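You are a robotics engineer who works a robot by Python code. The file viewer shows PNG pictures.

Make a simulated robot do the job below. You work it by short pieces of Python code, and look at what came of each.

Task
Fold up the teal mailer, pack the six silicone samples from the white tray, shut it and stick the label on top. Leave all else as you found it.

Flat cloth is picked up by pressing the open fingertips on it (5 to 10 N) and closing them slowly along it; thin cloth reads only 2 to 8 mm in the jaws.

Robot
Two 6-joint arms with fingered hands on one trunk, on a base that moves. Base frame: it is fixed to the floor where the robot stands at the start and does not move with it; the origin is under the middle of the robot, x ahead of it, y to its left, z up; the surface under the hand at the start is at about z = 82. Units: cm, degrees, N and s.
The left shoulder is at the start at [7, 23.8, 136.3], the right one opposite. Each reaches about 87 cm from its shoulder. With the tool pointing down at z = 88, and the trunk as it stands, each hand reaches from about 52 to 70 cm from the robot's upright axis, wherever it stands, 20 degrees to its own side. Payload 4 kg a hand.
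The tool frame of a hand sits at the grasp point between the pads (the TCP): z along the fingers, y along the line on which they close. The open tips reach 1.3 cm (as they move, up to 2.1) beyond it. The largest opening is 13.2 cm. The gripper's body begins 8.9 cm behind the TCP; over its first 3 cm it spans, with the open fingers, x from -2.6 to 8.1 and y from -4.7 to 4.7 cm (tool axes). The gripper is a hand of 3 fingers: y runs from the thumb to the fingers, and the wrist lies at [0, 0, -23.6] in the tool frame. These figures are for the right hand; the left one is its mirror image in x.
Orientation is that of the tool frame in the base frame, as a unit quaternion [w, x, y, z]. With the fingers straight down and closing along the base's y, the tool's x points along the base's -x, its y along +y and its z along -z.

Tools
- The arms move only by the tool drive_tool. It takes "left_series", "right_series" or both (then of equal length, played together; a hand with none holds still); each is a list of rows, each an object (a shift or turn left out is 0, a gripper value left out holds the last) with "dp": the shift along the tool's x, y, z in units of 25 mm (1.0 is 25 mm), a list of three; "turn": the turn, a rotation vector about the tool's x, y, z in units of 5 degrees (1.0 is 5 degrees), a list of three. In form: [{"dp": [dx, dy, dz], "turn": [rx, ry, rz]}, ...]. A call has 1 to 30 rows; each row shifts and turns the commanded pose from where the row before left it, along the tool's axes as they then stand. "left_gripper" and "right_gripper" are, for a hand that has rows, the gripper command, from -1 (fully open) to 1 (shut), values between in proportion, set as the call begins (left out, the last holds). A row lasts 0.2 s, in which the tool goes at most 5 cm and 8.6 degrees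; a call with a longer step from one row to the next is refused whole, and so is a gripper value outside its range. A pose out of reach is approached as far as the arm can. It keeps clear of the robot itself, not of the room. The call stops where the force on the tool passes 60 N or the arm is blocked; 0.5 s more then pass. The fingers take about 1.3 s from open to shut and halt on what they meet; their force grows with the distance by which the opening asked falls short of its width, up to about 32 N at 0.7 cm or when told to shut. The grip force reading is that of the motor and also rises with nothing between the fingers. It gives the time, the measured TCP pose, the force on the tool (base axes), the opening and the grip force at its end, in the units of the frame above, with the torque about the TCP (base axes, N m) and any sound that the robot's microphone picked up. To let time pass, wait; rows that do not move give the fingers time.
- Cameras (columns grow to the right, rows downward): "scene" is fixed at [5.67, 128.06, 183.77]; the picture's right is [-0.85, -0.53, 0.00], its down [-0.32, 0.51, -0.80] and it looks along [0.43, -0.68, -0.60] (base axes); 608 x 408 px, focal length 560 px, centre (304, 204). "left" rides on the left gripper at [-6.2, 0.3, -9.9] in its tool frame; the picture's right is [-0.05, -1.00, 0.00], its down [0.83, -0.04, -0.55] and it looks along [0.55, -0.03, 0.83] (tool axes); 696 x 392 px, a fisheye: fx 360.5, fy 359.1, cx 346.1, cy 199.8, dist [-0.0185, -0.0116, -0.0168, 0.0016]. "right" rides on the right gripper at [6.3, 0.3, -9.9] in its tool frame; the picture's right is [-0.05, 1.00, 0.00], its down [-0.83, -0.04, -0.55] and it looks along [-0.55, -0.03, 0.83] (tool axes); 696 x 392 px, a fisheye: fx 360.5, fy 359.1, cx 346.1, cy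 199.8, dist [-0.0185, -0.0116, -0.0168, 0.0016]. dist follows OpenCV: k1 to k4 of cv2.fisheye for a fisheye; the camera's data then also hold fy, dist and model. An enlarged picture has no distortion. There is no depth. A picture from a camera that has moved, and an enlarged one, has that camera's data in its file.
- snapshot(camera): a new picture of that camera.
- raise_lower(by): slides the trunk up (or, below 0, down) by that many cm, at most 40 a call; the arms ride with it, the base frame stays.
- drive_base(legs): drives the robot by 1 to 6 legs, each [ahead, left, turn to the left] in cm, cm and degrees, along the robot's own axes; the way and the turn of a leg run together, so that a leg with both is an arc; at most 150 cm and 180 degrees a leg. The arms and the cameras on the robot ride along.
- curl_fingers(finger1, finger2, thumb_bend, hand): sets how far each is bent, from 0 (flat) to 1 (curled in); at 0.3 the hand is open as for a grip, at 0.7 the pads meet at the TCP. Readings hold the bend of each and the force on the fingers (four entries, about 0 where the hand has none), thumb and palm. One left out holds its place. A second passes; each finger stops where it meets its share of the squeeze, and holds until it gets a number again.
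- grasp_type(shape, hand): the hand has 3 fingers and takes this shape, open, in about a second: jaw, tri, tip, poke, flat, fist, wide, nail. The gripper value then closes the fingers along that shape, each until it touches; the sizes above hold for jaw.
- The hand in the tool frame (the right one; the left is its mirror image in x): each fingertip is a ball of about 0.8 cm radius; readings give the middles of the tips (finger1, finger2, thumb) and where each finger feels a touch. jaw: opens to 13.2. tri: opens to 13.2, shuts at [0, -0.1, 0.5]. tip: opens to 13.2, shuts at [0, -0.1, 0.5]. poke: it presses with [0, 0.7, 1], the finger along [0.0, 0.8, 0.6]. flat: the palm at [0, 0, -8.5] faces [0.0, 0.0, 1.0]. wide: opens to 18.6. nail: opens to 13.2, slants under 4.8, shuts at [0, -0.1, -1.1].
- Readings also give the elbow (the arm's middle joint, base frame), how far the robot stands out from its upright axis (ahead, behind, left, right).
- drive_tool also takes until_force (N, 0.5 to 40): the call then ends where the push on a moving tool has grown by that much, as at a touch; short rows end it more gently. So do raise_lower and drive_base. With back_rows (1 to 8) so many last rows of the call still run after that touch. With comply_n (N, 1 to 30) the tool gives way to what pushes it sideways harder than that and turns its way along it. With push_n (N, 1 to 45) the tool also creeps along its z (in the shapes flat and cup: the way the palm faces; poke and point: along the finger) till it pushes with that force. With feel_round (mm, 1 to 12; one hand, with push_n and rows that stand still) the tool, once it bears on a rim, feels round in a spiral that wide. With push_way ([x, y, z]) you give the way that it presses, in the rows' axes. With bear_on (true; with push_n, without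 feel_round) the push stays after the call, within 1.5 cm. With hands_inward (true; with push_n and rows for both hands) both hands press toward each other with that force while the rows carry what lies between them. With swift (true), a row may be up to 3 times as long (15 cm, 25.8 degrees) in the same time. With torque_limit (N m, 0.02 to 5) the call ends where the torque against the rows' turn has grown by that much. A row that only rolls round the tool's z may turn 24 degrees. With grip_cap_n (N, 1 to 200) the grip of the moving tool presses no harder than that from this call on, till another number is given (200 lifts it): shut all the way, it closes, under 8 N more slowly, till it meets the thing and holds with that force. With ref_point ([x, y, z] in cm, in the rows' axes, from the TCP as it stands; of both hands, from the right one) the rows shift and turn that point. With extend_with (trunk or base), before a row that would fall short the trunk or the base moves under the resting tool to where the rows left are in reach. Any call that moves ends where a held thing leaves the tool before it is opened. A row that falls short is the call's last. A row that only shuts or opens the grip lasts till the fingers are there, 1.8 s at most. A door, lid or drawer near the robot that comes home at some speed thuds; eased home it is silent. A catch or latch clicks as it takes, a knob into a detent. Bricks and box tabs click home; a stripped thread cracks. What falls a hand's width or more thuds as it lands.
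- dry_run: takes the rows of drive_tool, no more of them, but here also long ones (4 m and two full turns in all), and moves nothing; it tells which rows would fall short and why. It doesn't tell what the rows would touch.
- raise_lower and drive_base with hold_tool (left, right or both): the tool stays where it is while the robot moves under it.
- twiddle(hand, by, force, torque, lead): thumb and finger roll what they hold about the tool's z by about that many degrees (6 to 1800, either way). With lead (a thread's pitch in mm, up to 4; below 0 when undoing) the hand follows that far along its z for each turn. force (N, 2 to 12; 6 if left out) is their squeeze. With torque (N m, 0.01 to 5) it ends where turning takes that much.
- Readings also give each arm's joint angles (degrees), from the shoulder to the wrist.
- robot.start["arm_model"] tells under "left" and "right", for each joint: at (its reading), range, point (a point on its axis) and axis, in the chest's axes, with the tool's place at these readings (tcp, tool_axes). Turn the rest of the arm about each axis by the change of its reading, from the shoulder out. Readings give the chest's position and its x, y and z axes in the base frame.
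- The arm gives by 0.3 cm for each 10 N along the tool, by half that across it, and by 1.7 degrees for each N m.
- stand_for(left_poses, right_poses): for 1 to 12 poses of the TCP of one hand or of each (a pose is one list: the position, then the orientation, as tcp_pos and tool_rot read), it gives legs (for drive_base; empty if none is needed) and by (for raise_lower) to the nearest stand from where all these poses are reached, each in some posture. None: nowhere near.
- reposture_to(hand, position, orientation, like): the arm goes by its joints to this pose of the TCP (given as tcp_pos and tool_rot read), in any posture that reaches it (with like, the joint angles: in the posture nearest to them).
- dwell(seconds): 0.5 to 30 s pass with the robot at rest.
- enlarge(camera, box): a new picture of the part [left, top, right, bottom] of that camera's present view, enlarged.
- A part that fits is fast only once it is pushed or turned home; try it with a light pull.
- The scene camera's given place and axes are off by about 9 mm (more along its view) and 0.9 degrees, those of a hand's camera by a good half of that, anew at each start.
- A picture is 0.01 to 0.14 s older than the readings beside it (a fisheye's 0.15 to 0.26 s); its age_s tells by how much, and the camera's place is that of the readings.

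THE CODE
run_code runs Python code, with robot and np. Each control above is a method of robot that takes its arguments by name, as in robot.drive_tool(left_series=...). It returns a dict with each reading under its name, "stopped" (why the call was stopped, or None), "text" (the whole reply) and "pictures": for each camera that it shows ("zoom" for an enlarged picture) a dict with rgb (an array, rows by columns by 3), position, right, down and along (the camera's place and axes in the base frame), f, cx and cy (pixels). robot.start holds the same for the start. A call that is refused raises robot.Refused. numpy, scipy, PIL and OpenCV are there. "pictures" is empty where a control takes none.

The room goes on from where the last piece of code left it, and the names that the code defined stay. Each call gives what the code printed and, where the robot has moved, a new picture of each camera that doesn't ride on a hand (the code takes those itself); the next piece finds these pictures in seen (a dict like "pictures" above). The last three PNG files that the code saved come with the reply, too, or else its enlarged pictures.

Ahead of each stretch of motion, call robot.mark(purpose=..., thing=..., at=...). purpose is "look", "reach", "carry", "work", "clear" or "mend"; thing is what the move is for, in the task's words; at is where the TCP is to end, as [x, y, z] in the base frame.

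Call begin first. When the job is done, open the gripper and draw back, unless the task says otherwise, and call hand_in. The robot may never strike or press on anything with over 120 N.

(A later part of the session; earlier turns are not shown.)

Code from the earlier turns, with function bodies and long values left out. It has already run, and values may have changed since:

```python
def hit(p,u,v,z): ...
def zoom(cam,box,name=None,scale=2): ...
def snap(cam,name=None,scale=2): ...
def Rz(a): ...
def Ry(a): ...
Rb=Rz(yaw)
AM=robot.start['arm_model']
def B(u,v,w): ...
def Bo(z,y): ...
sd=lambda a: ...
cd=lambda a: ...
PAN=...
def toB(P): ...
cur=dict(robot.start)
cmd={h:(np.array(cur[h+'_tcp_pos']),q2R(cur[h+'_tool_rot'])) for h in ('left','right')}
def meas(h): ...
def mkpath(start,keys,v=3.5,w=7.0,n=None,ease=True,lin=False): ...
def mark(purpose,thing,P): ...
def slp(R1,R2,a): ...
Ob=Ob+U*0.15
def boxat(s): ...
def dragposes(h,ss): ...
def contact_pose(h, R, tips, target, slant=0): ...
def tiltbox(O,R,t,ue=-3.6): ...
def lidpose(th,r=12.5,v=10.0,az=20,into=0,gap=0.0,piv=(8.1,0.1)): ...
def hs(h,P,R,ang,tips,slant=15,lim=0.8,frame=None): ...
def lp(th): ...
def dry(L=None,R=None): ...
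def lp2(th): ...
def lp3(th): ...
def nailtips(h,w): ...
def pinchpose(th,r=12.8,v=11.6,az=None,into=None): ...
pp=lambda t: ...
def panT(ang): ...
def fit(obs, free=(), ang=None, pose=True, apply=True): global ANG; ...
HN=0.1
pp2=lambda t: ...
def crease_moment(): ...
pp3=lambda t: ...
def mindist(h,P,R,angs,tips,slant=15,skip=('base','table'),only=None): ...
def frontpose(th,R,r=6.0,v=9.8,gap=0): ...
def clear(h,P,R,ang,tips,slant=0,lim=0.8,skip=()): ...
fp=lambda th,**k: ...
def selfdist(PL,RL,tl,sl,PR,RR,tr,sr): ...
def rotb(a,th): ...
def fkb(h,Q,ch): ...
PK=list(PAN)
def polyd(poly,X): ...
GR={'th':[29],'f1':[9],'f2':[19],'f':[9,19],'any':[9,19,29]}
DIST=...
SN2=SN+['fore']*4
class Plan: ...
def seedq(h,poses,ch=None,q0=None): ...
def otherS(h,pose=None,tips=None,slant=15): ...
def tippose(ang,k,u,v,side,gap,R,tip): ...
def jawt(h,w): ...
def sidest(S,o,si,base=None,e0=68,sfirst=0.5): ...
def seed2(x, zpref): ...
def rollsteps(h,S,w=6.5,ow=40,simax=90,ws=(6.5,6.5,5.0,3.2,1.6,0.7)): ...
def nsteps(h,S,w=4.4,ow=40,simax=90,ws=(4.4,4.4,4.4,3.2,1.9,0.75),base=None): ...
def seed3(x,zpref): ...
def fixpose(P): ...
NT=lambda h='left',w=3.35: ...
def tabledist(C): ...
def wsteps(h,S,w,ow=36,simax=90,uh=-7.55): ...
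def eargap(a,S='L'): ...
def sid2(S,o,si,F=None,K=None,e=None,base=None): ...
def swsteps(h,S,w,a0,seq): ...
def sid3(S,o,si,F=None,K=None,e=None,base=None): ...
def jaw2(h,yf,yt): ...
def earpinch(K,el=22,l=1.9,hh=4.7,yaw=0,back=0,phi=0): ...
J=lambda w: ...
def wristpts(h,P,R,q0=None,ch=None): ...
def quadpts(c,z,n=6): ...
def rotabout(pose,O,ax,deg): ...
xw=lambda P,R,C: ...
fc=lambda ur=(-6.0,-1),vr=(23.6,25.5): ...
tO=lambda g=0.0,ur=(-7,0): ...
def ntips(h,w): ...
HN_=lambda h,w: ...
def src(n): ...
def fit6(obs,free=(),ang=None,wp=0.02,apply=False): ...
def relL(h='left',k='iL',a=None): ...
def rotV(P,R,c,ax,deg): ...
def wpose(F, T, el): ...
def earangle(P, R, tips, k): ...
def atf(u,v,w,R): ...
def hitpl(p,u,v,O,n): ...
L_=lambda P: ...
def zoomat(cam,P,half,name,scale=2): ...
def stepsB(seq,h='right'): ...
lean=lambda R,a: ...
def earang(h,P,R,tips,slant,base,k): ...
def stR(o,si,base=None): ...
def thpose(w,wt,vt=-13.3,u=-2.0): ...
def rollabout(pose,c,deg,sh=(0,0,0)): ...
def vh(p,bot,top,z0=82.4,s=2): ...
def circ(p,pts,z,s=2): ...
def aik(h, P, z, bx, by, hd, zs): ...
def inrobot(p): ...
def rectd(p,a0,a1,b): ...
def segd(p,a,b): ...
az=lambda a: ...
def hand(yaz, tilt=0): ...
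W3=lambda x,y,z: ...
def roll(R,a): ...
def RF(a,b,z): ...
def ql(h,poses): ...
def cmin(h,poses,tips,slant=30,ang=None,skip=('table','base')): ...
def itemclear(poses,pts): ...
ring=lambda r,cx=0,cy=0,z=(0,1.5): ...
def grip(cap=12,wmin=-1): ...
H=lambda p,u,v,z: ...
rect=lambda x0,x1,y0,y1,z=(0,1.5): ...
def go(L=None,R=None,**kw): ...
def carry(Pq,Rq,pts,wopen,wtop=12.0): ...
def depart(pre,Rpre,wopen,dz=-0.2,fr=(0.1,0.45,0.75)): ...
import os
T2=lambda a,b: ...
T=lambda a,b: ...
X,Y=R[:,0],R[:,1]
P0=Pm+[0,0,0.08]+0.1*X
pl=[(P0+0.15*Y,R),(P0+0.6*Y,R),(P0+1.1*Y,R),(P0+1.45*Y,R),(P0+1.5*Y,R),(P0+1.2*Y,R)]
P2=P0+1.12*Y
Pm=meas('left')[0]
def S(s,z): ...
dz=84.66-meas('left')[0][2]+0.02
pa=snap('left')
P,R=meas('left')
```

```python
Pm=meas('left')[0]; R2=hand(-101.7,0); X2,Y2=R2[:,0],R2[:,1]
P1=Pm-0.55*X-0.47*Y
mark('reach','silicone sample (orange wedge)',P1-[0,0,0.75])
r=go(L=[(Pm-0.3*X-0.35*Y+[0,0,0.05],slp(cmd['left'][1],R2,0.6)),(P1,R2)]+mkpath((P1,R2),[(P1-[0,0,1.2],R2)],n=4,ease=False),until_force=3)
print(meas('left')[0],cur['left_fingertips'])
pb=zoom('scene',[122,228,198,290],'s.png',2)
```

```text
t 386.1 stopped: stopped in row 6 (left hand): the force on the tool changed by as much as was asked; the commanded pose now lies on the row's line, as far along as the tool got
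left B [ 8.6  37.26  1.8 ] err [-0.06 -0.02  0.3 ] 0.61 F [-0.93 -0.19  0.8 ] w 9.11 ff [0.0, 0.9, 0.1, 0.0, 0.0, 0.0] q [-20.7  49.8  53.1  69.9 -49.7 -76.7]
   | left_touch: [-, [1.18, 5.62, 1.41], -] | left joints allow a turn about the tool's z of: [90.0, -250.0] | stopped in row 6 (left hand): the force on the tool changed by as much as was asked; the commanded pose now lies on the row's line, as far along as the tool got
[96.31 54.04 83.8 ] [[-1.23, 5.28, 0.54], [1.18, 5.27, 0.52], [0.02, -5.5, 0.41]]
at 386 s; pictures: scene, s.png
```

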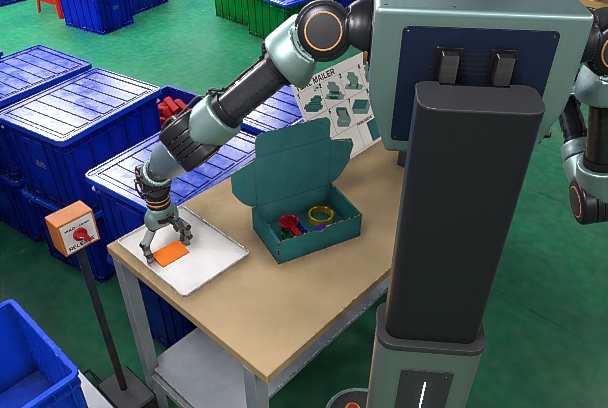

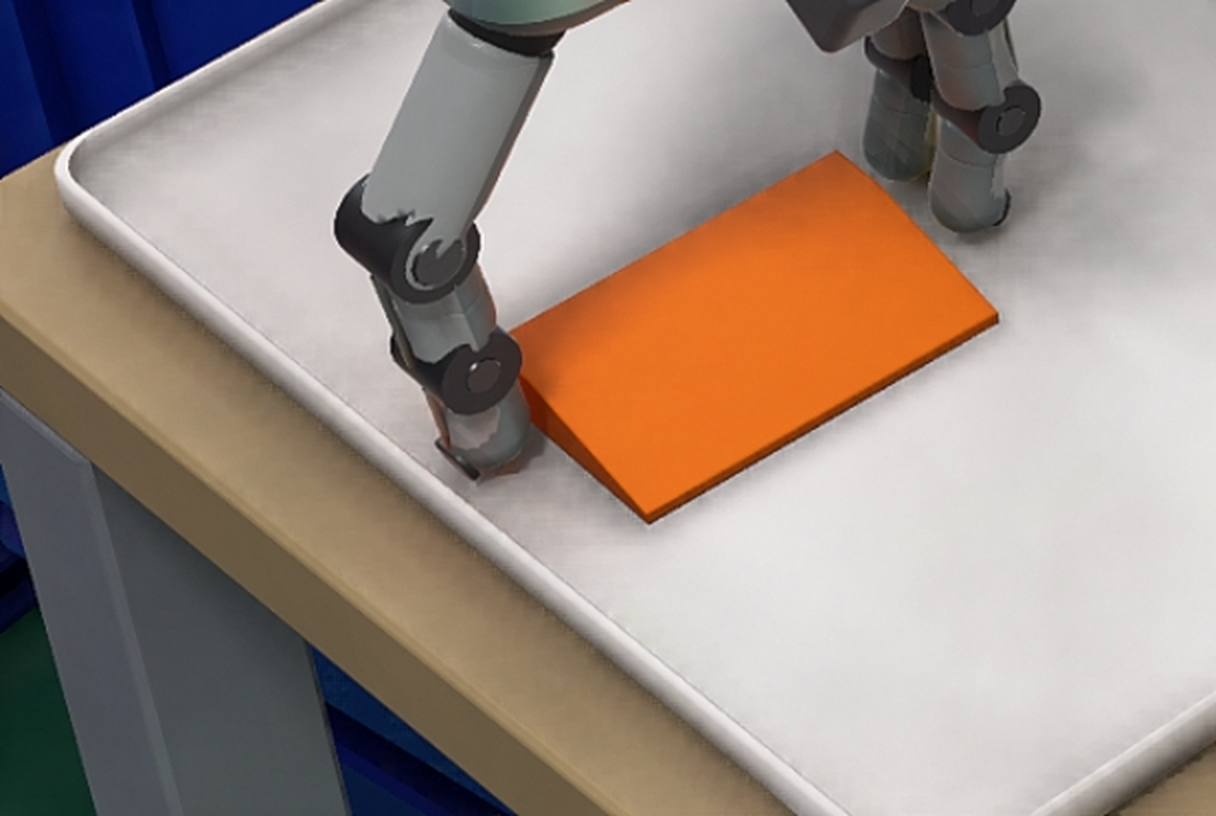

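```python
P,R=cmd['left']
r=go(L=[(P+[0,0,0.06],R)],lg=1,grip_cap_n=7)
if cur['left_grasp_force']<4: r=go(L=[cmd['left']],lg=1)
print(meas('left')[0],cur['left_fingertips'],cur['left_grasp_force'])
pa=snap('left','l.png')
Rq=hand(-62,3); Pq=B(-0.1,-3.8,4.7)
pts=rect(-3.9,1.6,-4.3,4.1,(0.2,1.45))
P,R=cmd['left']; Rt=lean(Rq,2)
keys=[(P+[-0.3,-0.1,2.0],R),(B(2.5,27,7.2),slp(R,Rt,0.15)),(B(-2.0,17.5,10.6),slp(R,Rt,0.4)),(B(-1.8,6,11.0),slp(R,Rt,0.8)),(B(-0.9,-2.6,9.8),Rt),(B(-0.3,-3.7,7),Rq),(Pq,Rq)]
pl=mkpath((P,R),keys,v=3.5,w=7.8); o=ql('left',pl); cmin('left',pl,jawt('left',8.2)); itemclear(pl,pts); print(len(pl),dry(L=pl))
```

```text
t 387.0 stopped: None
left B [ 8.63 37.31  1.88] err [0.03 0.04 0.02] 0.2 F [ 1.14  0.43 -0.9 ] w 8.13 ff [0.1, 0.4, 0.0, 0.0, 0.5, 0.0] q [-20.9  49.9  53.5  69.7 -49.8 -76.2]
   | left_touch: [-, [1.23, 3.99, 0.45], [-0.01, -4.35, 0.38]] | left joints allow a turn about the tool's z of: [90.0, -250.0]
[96.36 54.06 83.88] [[-1.22, 4.83, 0.5], [1.22, 4.79, 0.57], [-0.02, -5.25, 0.36]] 6.8
left q range [-48.  -0.  58.  -3. -90. -73.] [-12.  60. 116.  72. -45.   1.] max jump [ 7. 10. 10.  8.  8. 13.] err 0.01 q1 margin 6.9
clear {'oL': (8, 'f2tip', 0.92), 'sL': (8, 'f2tip', 0.75), 'iL': (8, 'f2tip', 0.87), 'eKL': (8, 'f2tip', 1.9), 'eFL': (10, 'thtip', 1.62), 'F': (15, 'thDIP', 1.33), 'lid': (15, 'f2DIP', 1.32), 'K': (16, 'f2DIP', 1.14)}
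item clearance (1.03, 7, 'sL')
17 True
at 387 s; pictures: scene, l.png
```

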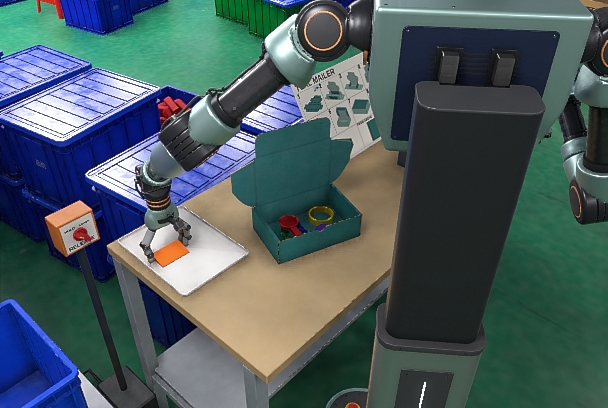

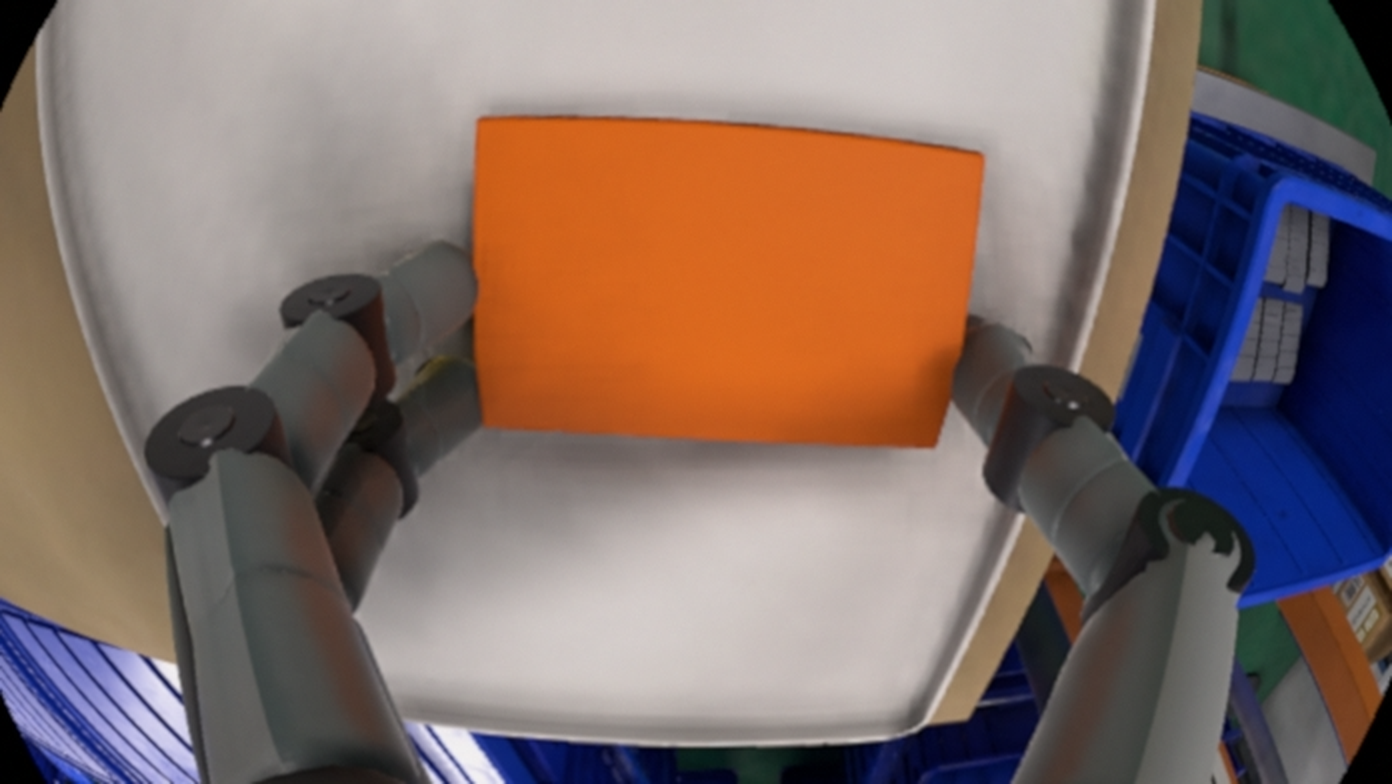

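```python
r=go(L=[cmd['left']],lg=1,grip_cap_n=8)
ff=cur['left_finger forces']
if ff[4]>3 and ff[0]+ff[1]>3:
    P,R=cmd['left']
    keys=[(P+[-0.3,-0.1,2.0],R),(B(2.5,27,7.6),slp(R,Rt,0.15)),(B(-2.0,18.5,11.3),slp(R,Rt,0.4)),(B(-1.8,6,11.5),slp(R,Rt,0.8)),(B(-0.9,-2.6,9.8),Rt),(B(-0.3,-3.7,7),Rq),(Pq,Rq)]
    pl=mkpath((P,R),keys,v=3.5,w=7.8); o=ql('left',pl); cmin('left',pl,jawt('left',8.2)); itemclear(pl,pts)
    if dry(L=pl):
        mark('carry','silicone sample (orange wedge)',Pq-[0,0,0.9])
        r=go(L=pl)
pa=snap('left','l.png'); pb=zoom('scene',[255,175,355,250],'s.png',2)
```

```text
t 387.4 stopped: None
left B [ 8.63 37.31  1.87] err [0.03 0.05 0.01] 0.2 F [-0.35  0.61 -0.6 ] w 7.9 ff [3.3, 3.3, 0.0, 0.0, 6.4, 0.1] q [-20.9  49.9  53.5  69.7 -49.8 -76.2]
   | left_mean force: [-0.08, 0.05, -0.45] | left_touch: [[-1.14, 3.91, 0.48], [1.24, 4.11, 0.49], [-0.04, -4.31, 0.46]] | right_mean force: [0.21, 0.07, -0.18] | left joints allow a turn about the tool's z of: [90.0, -250.0]
left q range [-51.  -0.  58.  -4. -90. -73.] [-12.  64. 117.  72. -45.   3.] max jump [ 7. 10. 10.  9.  9. 13.] err 0.01 q1 margin 6.9
clear {'oL': (8, 'f2tip', 1.56), 'sL': (10, 'thtip', 1.39), 'iL': (8, 'f1tip', 1.51), 'F': (15, 'thDIP', 1.32), 'lid': (15, 'f2DIP', 1.32), 'K': (16, 'f2DIP', 1.14)}
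item clearance (1.4, 13, 'F')
t 392.0 stopped: None
left B [-0.02 -3.64  4.62] err [ 0.08  0.16 -0.08] 0.22 F [-0.03  0.45 -0.3 ] w 7.79 ff [3.7, 3.5, 0.0, 0.0, 7.3, 0.0] q [-12.4   0.1  95.3  -3.1 -82.8   0.3]
   | left_touch: [[-1.1, 3.96, 0.51], [1.24, 4.04, 0.46], [0.02, -4.46, 0.38]] | left joints allow a turn about the tool's z of: [170.0, -170.0]
at 392 s; pictures: scene, l.png, s.png
```

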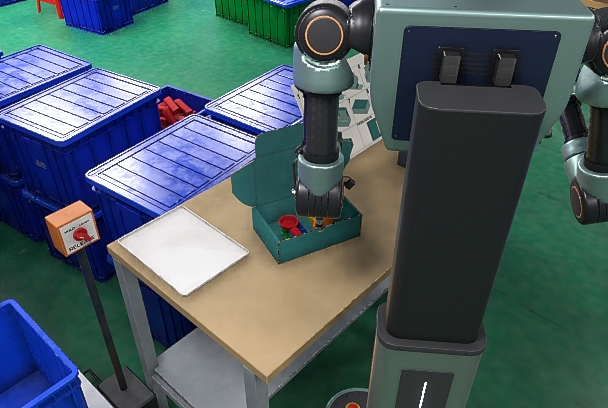

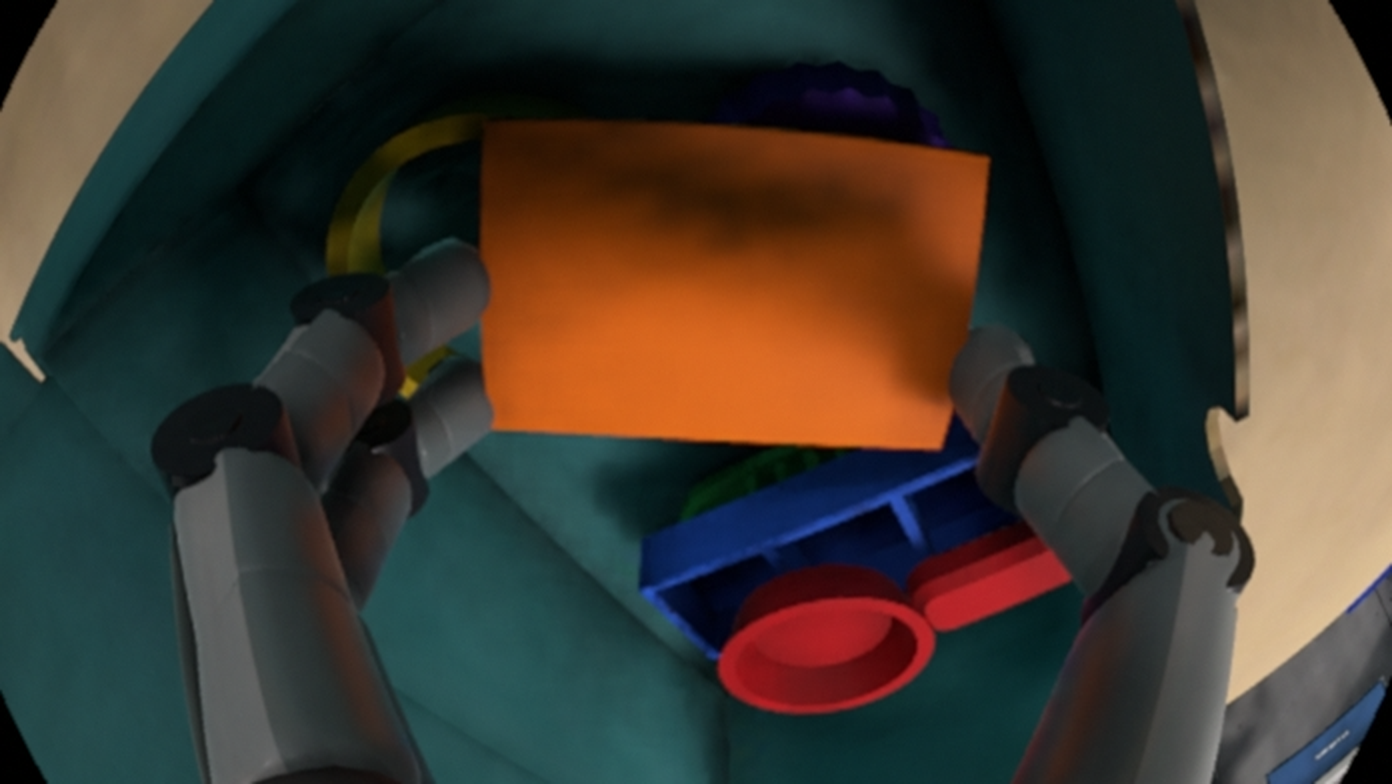

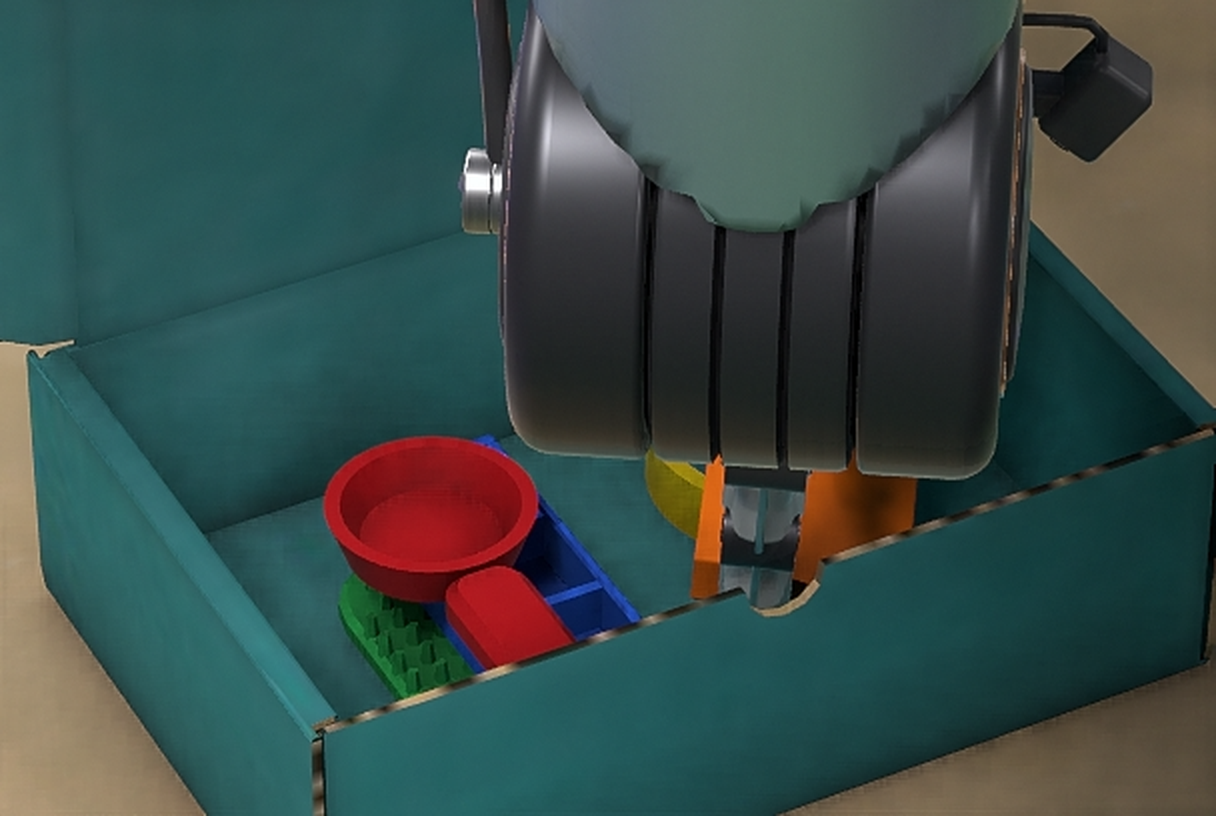

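```python
r=go(L=mkpath(cmd['left'],[(Pq-[0,0,1.8],Rq)],n=5,ease=False),until_force=2.0)
pa=snap('left','l.png')
```

```text
t 393.5 stopped: stopped in row 5 (left hand): the force on the tool changed by as much as was asked; the commanded pose now lies on the row's line, as far along as the tool got
left B [ 0.06 -3.77  3.6 ] err [0.16 0.03 0.7 ] 0.14 F [-0.08  0.53  0.5 ] w 7.74 ff [4.3, 3.6, 0.0, 0.0, 8.0, 0.1] q [-12.    0.1  93.   -3.  -81.    0.4]
   | left_touch: [[-1.12, 4.05, 0.48], [1.24, 4.01, 0.51], [-0.02, -4.41, 0.38]] | left joints allow a turn about the tool's z of: [170.0, -170.0] | stopped in row 5 (left hand): the force on the tool changed by as much as was asked; the commanded pose now lies on the row's line, as far along as the tool got
at 393 s; pictures: scene, l.png
```

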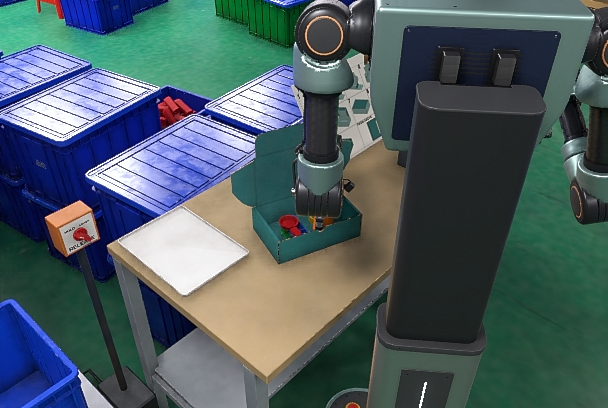

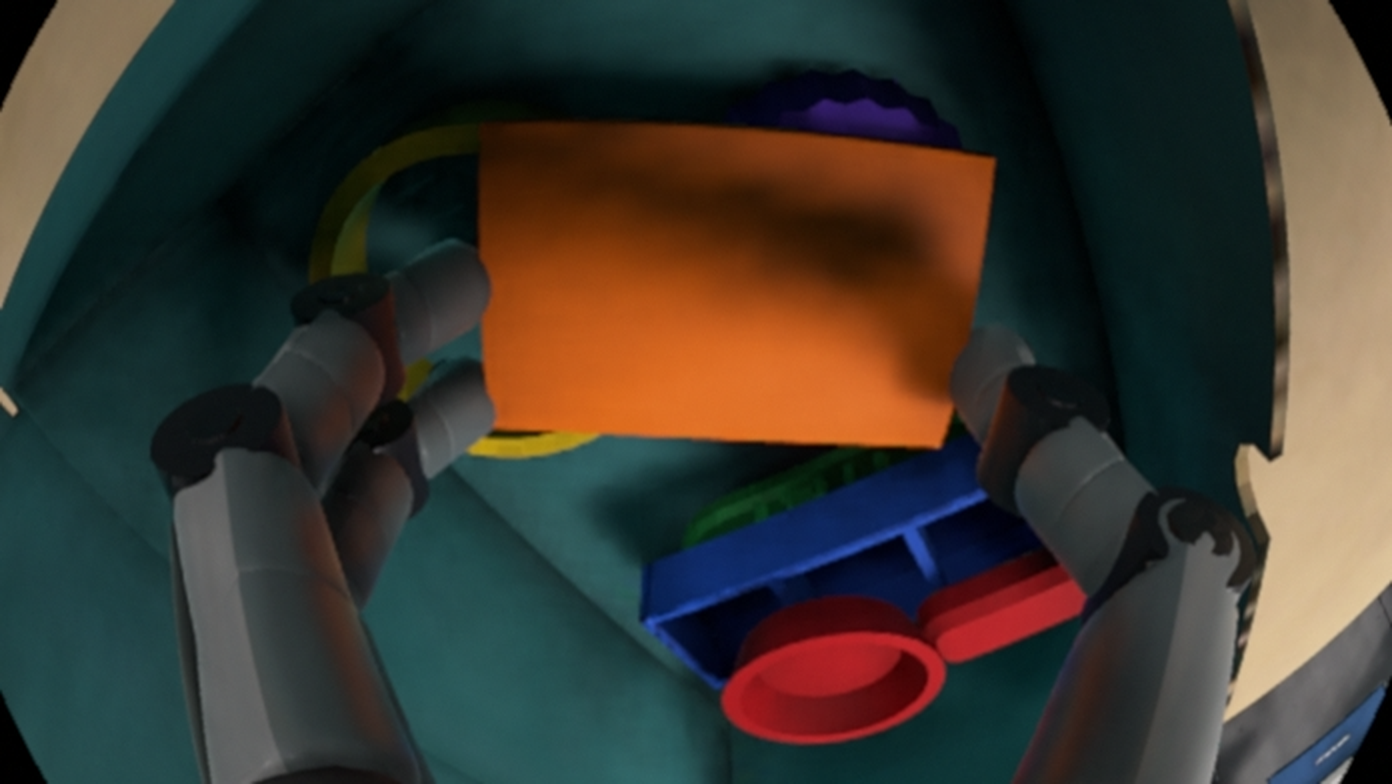

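```python
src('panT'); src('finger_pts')
for k in ('K','F','lid','tuck','flL','flR','oL','sL','iL'): print(k,PAN[k])
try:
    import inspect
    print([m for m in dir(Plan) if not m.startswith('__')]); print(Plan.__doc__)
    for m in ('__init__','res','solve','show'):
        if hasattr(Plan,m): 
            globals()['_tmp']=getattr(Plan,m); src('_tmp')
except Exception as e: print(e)
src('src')
pc=zoom('scene',[285,45,395,155],'s.png',2)
```

```text
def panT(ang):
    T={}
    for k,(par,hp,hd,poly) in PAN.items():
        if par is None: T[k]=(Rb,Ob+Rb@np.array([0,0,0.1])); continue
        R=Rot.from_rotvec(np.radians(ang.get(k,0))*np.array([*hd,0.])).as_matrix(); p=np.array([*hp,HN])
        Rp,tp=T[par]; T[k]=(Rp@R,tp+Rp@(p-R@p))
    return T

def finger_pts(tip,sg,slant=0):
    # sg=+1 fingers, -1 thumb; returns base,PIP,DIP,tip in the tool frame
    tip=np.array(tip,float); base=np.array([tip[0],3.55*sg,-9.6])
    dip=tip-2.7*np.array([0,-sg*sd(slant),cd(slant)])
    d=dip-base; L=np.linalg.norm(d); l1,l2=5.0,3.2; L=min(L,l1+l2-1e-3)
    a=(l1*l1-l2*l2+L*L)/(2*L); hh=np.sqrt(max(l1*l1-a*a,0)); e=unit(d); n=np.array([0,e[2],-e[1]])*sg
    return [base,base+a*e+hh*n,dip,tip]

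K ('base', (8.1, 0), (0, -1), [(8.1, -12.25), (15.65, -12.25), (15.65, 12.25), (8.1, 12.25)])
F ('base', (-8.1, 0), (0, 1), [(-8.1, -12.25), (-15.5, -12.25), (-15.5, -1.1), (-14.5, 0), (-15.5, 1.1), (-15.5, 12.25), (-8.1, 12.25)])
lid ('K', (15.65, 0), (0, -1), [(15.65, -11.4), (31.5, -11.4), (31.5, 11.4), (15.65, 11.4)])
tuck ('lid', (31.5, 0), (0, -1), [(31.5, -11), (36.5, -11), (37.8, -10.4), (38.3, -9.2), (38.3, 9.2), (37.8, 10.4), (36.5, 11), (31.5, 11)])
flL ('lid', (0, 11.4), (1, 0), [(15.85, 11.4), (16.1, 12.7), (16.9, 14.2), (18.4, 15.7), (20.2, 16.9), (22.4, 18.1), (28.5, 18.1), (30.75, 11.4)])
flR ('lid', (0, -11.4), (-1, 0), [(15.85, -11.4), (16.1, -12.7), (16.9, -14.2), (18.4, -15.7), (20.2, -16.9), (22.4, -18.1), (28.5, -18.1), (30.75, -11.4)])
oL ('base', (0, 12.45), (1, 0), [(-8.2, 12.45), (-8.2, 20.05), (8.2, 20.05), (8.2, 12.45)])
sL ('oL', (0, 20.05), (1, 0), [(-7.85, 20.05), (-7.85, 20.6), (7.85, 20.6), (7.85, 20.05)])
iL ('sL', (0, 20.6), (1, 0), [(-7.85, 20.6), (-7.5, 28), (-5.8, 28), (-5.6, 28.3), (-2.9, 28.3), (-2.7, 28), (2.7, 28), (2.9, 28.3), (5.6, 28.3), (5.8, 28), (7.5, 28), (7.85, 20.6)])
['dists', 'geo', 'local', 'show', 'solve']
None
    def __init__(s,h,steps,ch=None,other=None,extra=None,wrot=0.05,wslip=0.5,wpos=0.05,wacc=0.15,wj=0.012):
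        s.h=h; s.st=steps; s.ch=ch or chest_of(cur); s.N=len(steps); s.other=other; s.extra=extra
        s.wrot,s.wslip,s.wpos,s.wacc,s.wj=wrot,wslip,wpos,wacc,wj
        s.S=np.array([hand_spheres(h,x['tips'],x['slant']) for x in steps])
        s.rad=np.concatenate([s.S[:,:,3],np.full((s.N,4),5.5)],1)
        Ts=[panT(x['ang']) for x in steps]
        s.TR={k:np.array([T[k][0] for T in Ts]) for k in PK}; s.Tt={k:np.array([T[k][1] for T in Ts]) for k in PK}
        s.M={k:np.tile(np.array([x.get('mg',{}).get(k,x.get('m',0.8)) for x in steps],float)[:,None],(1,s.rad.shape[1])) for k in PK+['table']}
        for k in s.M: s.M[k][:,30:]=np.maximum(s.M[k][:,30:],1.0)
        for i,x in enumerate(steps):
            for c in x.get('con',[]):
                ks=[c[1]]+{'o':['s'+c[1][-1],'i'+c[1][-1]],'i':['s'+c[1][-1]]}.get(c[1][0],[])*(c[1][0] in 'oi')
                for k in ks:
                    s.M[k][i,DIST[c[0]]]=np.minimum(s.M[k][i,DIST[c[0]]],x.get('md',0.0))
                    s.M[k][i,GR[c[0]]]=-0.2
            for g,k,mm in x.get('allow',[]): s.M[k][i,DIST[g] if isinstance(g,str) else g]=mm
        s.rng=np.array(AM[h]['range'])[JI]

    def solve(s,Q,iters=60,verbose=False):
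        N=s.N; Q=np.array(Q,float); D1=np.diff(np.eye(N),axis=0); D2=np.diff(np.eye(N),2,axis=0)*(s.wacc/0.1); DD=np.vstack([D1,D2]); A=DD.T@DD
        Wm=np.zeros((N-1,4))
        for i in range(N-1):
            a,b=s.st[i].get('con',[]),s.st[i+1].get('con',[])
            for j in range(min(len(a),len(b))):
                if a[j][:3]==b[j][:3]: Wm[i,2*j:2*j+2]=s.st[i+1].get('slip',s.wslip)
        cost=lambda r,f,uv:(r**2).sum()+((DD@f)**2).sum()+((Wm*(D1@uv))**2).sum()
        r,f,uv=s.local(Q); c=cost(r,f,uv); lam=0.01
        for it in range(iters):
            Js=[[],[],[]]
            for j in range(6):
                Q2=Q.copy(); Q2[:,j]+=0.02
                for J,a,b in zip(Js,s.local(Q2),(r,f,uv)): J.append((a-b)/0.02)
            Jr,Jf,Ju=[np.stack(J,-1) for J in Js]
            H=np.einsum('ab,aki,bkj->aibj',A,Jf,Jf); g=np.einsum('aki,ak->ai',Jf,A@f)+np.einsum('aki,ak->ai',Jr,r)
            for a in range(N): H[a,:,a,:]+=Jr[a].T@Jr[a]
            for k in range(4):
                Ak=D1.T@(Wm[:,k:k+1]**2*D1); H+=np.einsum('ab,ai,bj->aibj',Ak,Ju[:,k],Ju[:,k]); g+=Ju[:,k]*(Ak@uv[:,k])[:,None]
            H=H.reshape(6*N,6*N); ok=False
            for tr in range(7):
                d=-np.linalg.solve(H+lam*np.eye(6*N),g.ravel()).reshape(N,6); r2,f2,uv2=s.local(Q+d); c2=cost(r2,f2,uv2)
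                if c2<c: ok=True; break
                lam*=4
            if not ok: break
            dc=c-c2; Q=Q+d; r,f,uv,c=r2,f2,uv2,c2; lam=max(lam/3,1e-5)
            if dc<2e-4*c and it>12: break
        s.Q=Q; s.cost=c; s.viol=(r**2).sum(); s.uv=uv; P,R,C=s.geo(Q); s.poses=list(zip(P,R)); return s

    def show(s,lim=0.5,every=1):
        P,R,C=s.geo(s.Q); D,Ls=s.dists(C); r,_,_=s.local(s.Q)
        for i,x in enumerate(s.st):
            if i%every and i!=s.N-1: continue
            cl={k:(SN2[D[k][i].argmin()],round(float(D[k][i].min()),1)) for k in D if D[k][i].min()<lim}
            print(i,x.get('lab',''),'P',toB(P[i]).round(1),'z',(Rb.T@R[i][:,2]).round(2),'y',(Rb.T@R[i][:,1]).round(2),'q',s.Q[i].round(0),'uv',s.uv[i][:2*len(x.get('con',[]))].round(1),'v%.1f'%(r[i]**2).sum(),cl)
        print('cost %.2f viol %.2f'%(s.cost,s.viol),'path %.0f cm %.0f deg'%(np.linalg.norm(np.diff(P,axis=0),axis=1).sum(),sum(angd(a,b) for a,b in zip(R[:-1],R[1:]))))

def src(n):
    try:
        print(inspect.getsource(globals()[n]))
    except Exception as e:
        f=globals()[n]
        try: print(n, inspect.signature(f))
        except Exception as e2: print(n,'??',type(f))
at 393 s; pictures: s.png
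```

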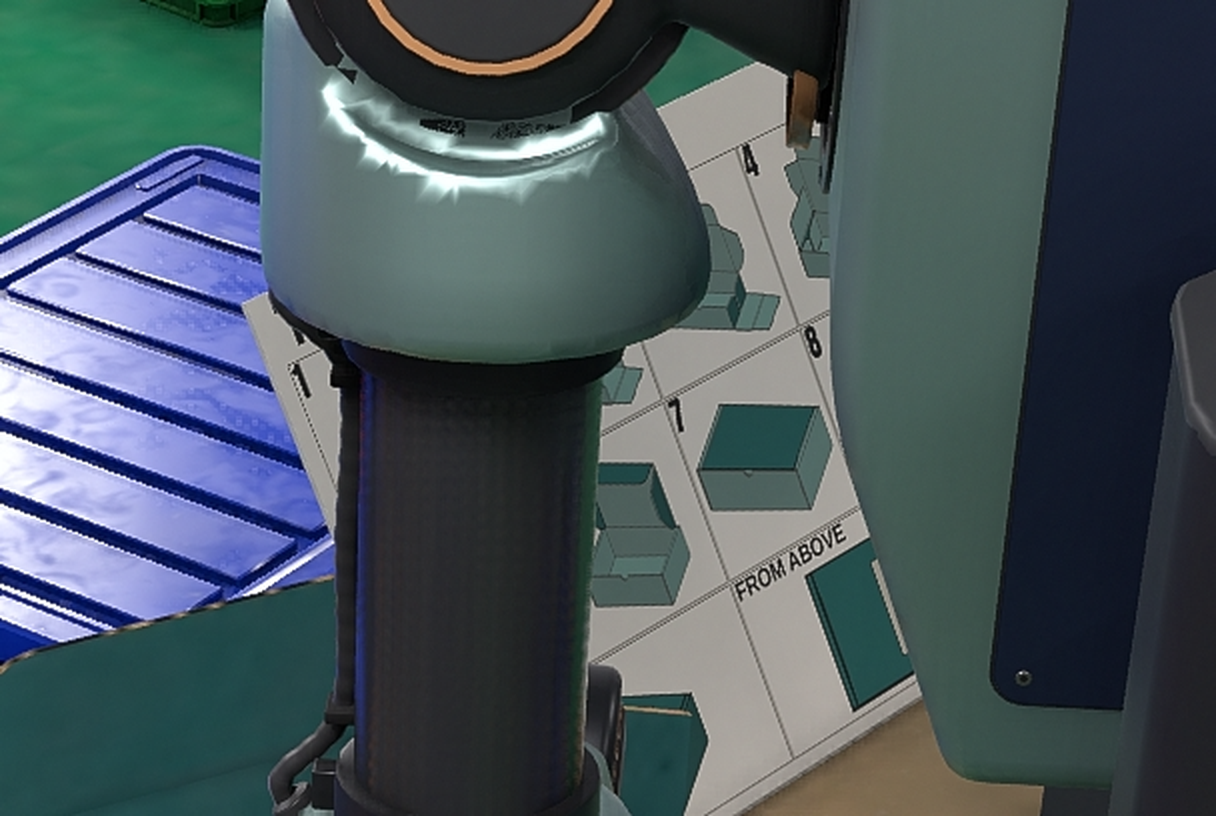

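```python
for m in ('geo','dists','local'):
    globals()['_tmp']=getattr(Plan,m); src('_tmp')
print(SN2); print(DIST,GR,PK,HN); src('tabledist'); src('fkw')
print(sorted(f for f in os.listdir('.') if f.endswith('.png')))
print(AM['left']['range'],AM['right']['range'])
```

```text
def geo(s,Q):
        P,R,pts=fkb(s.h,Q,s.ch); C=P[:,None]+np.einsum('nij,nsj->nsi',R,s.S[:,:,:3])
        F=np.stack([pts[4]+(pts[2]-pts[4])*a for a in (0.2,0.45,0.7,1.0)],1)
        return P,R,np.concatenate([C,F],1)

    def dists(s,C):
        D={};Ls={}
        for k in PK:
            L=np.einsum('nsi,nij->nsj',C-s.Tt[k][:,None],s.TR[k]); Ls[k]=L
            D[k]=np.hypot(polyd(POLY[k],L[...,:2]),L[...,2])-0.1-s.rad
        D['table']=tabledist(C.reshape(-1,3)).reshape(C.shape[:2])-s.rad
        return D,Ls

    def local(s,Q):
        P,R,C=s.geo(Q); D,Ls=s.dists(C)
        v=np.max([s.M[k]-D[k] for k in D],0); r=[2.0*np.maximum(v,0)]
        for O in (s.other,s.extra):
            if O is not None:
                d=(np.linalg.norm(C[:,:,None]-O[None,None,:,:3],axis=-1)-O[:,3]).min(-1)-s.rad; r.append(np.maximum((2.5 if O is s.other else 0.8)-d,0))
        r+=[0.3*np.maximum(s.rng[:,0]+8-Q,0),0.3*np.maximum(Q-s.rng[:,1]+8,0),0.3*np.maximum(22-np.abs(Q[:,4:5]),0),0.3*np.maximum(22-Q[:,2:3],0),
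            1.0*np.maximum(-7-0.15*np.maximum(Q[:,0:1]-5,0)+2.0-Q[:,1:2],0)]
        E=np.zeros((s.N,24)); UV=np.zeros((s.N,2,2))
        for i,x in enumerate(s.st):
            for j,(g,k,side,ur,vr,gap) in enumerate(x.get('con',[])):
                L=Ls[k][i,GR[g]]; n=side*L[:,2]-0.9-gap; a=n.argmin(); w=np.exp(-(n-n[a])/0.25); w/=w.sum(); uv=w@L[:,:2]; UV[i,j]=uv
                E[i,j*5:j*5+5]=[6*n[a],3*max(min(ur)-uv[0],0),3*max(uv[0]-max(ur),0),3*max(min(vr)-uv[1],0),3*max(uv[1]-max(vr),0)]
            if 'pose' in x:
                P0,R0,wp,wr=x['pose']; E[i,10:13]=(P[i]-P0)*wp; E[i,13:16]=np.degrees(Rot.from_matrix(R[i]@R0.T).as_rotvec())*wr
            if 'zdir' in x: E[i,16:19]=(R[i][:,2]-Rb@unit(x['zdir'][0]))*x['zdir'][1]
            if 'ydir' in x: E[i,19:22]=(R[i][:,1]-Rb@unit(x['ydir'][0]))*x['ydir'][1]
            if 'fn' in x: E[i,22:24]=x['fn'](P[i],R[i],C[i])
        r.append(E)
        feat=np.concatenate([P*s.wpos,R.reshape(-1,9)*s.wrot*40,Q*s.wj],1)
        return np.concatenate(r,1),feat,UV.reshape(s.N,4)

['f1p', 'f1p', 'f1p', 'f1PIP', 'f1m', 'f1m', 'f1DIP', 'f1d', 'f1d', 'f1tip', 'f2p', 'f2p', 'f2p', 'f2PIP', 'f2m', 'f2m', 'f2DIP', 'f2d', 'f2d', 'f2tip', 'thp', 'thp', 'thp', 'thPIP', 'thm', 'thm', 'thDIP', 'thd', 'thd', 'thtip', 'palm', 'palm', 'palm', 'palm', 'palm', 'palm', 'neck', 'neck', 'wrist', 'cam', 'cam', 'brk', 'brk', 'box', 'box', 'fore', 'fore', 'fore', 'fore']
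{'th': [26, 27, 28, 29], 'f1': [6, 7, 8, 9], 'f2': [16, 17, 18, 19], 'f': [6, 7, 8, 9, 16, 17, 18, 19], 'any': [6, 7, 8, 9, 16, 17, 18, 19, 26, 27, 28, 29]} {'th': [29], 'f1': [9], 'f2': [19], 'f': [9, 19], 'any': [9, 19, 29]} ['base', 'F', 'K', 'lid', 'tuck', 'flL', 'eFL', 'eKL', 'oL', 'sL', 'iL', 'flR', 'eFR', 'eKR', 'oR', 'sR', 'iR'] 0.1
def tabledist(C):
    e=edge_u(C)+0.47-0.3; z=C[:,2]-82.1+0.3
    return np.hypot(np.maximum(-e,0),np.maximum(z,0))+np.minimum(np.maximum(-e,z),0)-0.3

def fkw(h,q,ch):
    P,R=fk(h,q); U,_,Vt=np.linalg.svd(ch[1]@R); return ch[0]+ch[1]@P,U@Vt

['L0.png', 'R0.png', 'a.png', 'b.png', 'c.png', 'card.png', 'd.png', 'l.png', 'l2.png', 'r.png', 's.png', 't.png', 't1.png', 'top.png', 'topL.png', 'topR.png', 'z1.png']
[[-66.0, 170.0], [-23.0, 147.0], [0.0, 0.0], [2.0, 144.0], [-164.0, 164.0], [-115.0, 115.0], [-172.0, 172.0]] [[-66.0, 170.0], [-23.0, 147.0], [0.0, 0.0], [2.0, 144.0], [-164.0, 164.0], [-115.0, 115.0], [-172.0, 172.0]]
at 393 s; pictures: none, as the robot has not moved
```

View /workdir/runs/start0/card.png

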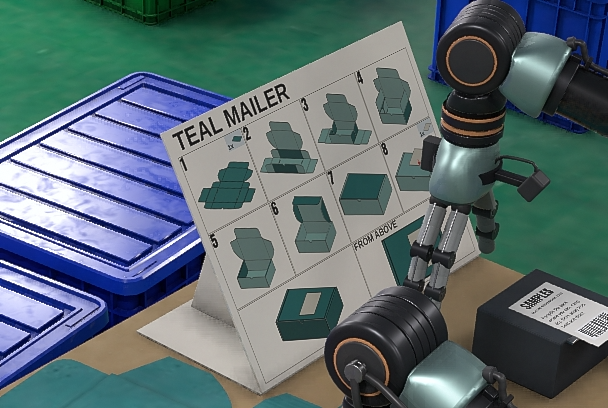

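```python
def side(h,el,yaw=0):
    sg=1 if h=='left' else -1
    z=np.array([0,-sg*cd(el),-sd(el)]); Q=Rz(sg*yaw)
    return Bo(Q@z,Q@np.array([1.,0,0]))
def lidrot(th): return Rb@Ry(-th)@Rb.T     # closing the lid by th about its hinge
HG=lambda: B(8.0,0,7.65)
def corner(th,v,roll,psi=110,r=4.5):
    a=(180-psi)/2
    zb=np.array([-sd(a),0,-cd(a)]); yb=np.array([cd(a),0,-sd(a)])
    C=np.array([8.0,v,23.5])+zb*(r*cd(a)-0.9*sd(a))
    z=zb*cd(roll)+np.array([0,1.,0])*sd(roll); R=Bo(z,yb); P=B(*C)-0.45*R[:,2]
    Q=lidrot(th); return HG()+Q@(P-HG()),Q@R
print((Rb.T@lidrot(90)@Rb@np.array([0,0,1.])).round(2))
keys={'left':[(B(12.6,17.5,16.5),side('left',25)),(B(6,12,16.2),side('left',25)),(B(8,8,16.2),side('left',25))],
 'right':[(B(8,-9.3,22.2),side('right',30)),(B(12.6,-17.5,17.5),side('right',25)),(B(8,-8,17),side('right',25)),(B(12.5,-4,30),Bo((0,sd(15),-cd(15)),(1,0,0))),corner(0,-4,15),corner(36,-4,15),corner(71,-4,15),(B(-6.5,-4,6.5),corner(71,-4,15)[1])]}
A,Bl,Hd,Zs=np.meshgrid(np.arange(34,62,2.),np.arange(-6,24,2.),np.arange(-50,-14,4.),np.arange(125,150,3.),indexing='ij')
XY=Ob[:2]+(Rb[:2,:2]@np.stack([-A.ravel(),Bl.ravel()])).T; bx,by,hd,zs=XY[:,0],XY[:,1],Hd.ravel(),Zs.ravel()
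M=np.array([aik(h,P,R[:,2],bx,by,hd,zs)[0] for h in keys for P,R in keys[h]]); m=M.min(0)
for i in np.argsort(-m)[:12]: print(A.ravel()[i],Bl.ravel()[i],hd[i],zs[i],(bx[i].round(1),by[i].round(1)),M[:,i].round(0))
print(cur['chest position'],cur['robot x, y, heading'],toB(np.r_[cur['robot x, y, heading'][:2],82]))
```

```text
[-1.  0.  0.]
40.0 8.0 -26.0 149.0 (np.float64(39.6), np.float64(53.0)) [11. 13.  6. 26. -4. 26. -4. -9. -0. -6. -4.]
40.0 8.0 -22.0 149.0 (np.float64(39.6), np.float64(53.0)) [-10.   7.  -0.  30.   9.  29.  -4. -11.  12.  -0.   1.]
38.0 10.0 -30.0 149.0 (np.float64(42.3), np.float64(53.8)) [ 29.  14.   5.  22. -11.  23.  -6. -11.  -4.  -4.  -1.]
40.0 10.0 -22.0 149.0 (np.float64(40.6), np.float64(54.8)) [ -6.   2.  -4.  30.  -3.  28.  -4. -11.  14.  10.  10.]
40.0 6.0 -22.0 149.0 (np.float64(38.6), np.float64(51.3)) [-12.  11.   4.  31.  15.  30.  -4. -10.   2. -10.  -7.]
42.0 8.0 -26.0 146.0 (np.float64(37.9), np.float64(54.0)) [ 14.  13.   6.  24.   3.  25.  -7. -12.   0.  -8.  -5.]
38.0 8.0 -26.0 149.0 (np.float64(41.3), np.float64(52.0)) [ 22.  12.   4.  27.  14.  27.  -6. -12.  -2.  -8.  -5.]
38.0 6.0 -18.0 149.0 (np.float64(40.3), np.float64(50.3)) [-10.   4.  -3.  37.  25.  36.  -5. -12.  12.  -7.  -4.]
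38.0 6.0 -22.0 149.0 (np.float64(40.3), np.float64(50.3)) [ 11.  10.   2.  33.  22.  32.  -6. -12.  -1. -12.  -9.]
38.0 8.0 -18.0 149.0 (np.float64(41.3), np.float64(52.0)) [ -3.  -0.  -7.  33.  23.  35.  -4. -12.  16.   4.   4.]
38.0 10.0 -18.0 149.0 (np.float64(42.3), np.float64(53.8)) [  0.  -5. -11.  29.  18.  34.  -3. -12.  18.  14.  13.]
38.0 10.0 -26.0 149.0 (np.float64(42.3), np.float64(53.8)) [ 23.   7.  -1.  27.   6.  26.  -6. -12.   9.   3.   4.]
[30.18, 41.0, 149.13] [30.41, 41.23, -62.2] [-42.05  -6.81   0.  ]
at 393 s; pictures: none, as the robot has not moved
```

```python
for roll,vv in ((35,-6),(50,-7),(60,-7.5)):
    keys={'left':[(B(12.6,17.5,16.5),side('left',25)),(B(6,12,16.2),side('left',25)),(B(8,8,16.2),side('left',25)),(B(3,19,19),side('left',25))],
     'right':[(B(8,-9.3,22.2),side('right',30)),(B(12.6,-17.5,17.5),side('right',25)),(B(8,-8,17),side('right',25)),(B(12.5,vv,29),Bo((0,sd(roll),-cd(roll)),(1,0,0))),corner(0,vv,roll),corner(36,vv,roll),corner(71,vv,roll),(B(-6.5,vv,6.5),corner(71,vv,roll)[1])]}
    A,Bl,Hd,Zs=np.meshgrid(np.arange(36,62,2.),np.arange(-10,16,2.),np.arange(-46,-14,4.),np.arange(122,150,3.),indexing='ij')
    XY=Ob[:2]+(Rb[:2,:2]@np.stack([-A.ravel(),Bl.ravel()])).T; bx,by,hd,zs=XY[:,0],XY[:,1],Hd.ravel(),Zs.ravel()
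    M=np.array([aik(h,P,R[:,2],bx,by,hd,zs)[0] for h in keys for P,R in keys[h]]); m=M.min(0)
    print('roll',roll)
    for i in np.argsort(-m)[:6]: print(A.ravel()[i],Bl.ravel()[i],hd[i],zs[i],(float(bx[i].round(1)),float(by[i].round(1))),M[:,i].round(0))
```

```text
roll 35
36.0 2.0 -18.0 149.0 (40.1, 45.8) [ 7. 13.  4. 16. 40. 30. 38. 14.  0. 21. 22. 18.]
36.0 0.0 -18.0 149.0 (39.1, 44.1) [ 1. 17.  9. 15. 40. 32. 39. 12.  0. 21. 12. 11.]
36.0 4.0 -18.0 149.0 (41.1, 47.6) [10.  8. -0. 16. 39. 29. 38. 16.  1. 22. 30. 26.]
40.0 2.0 -30.0 149.0 (36.6, 47.8) [13. 27. 25. 24. 23. 10. 27.  6. -1.  6.  6.  6.]
40.0 2.0 -26.0 149.0 (36.6, 47.8) [-1. 25. 19. 21. 27. 18. 29.  8. -1. 17. 13. 12.]
40.0 4.0 -30.0 149.0 (37.6, 49.6) [16. 28. 21. 25. 23.  3. 26.  6. -1. 14. 14. 13.]
roll 50
36.0 -2.0 -18.0 146.0 (38.1, 42.4) [16. 17. 12. 13. 38. 34. 39. 24. 10. 24. 31. 26.]
36.0 -4.0 -18.0 146.0 (37.0, 40.6) [11. 16. 17. 12. 37. 35. 38. 22. 10. 24. 22. 19.]
36.0 -2.0 -18.0 143.0 (38.1, 42.4) [15. 15. 12. 11. 33. 35. 39. 22.  9. 19. 26. 28.]
36.0 -2.0 -22.0 149.0 (38.1, 42.4) [10. 21. 20. 17. 33. 29. 35. 20.  9. 31. 24. 21.]
36.0 -4.0 -18.0 143.0 (37.0, 40.6) [14. 14. 16. 11. 32. 35. 38. 20.  9. 18. 23. 19.]
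36.0 0.0 -22.0 149.0 (39.1, 44.1) [14. 22. 15. 18. 33. 28. 34. 22.  8. 32. 31. 27.]
roll 60
36.0 -6.0 -22.0 146.0 (36.0, 38.9) [16. 18. 19. 15. 30. 31. 32. 24. 14. 29. 21. 18.]
36.0 -4.0 -22.0 146.0 (37.0, 40.6) [17. 18. 20. 16. 31. 30. 34. 25. 14. 32. 28. 24.]
36.0 0.0 -22.0 149.0 (39.1, 44.1) [14. 22. 15. 18. 33. 28. 34. 28. 15. 39. 39. 34.]
36.0 -2.0 -22.0 146.0 (38.1, 42.4) [18. 19. 19. 16. 32. 29. 34. 26. 14. 33. 35. 31.]
36.0 0.0 -22.0 146.0 (39.1, 44.1) [19. 20. 14. 17. 33. 29. 34. 27. 14. 33. 43. 37.]
38.0 -2.0 -22.0 146.0 (36.3, 43.4) [13. 19. 20. 16. 31. 28. 33. 25. 14. 36. 36. 31.]
at 393 s; pictures: none, as the robot has not moved
```

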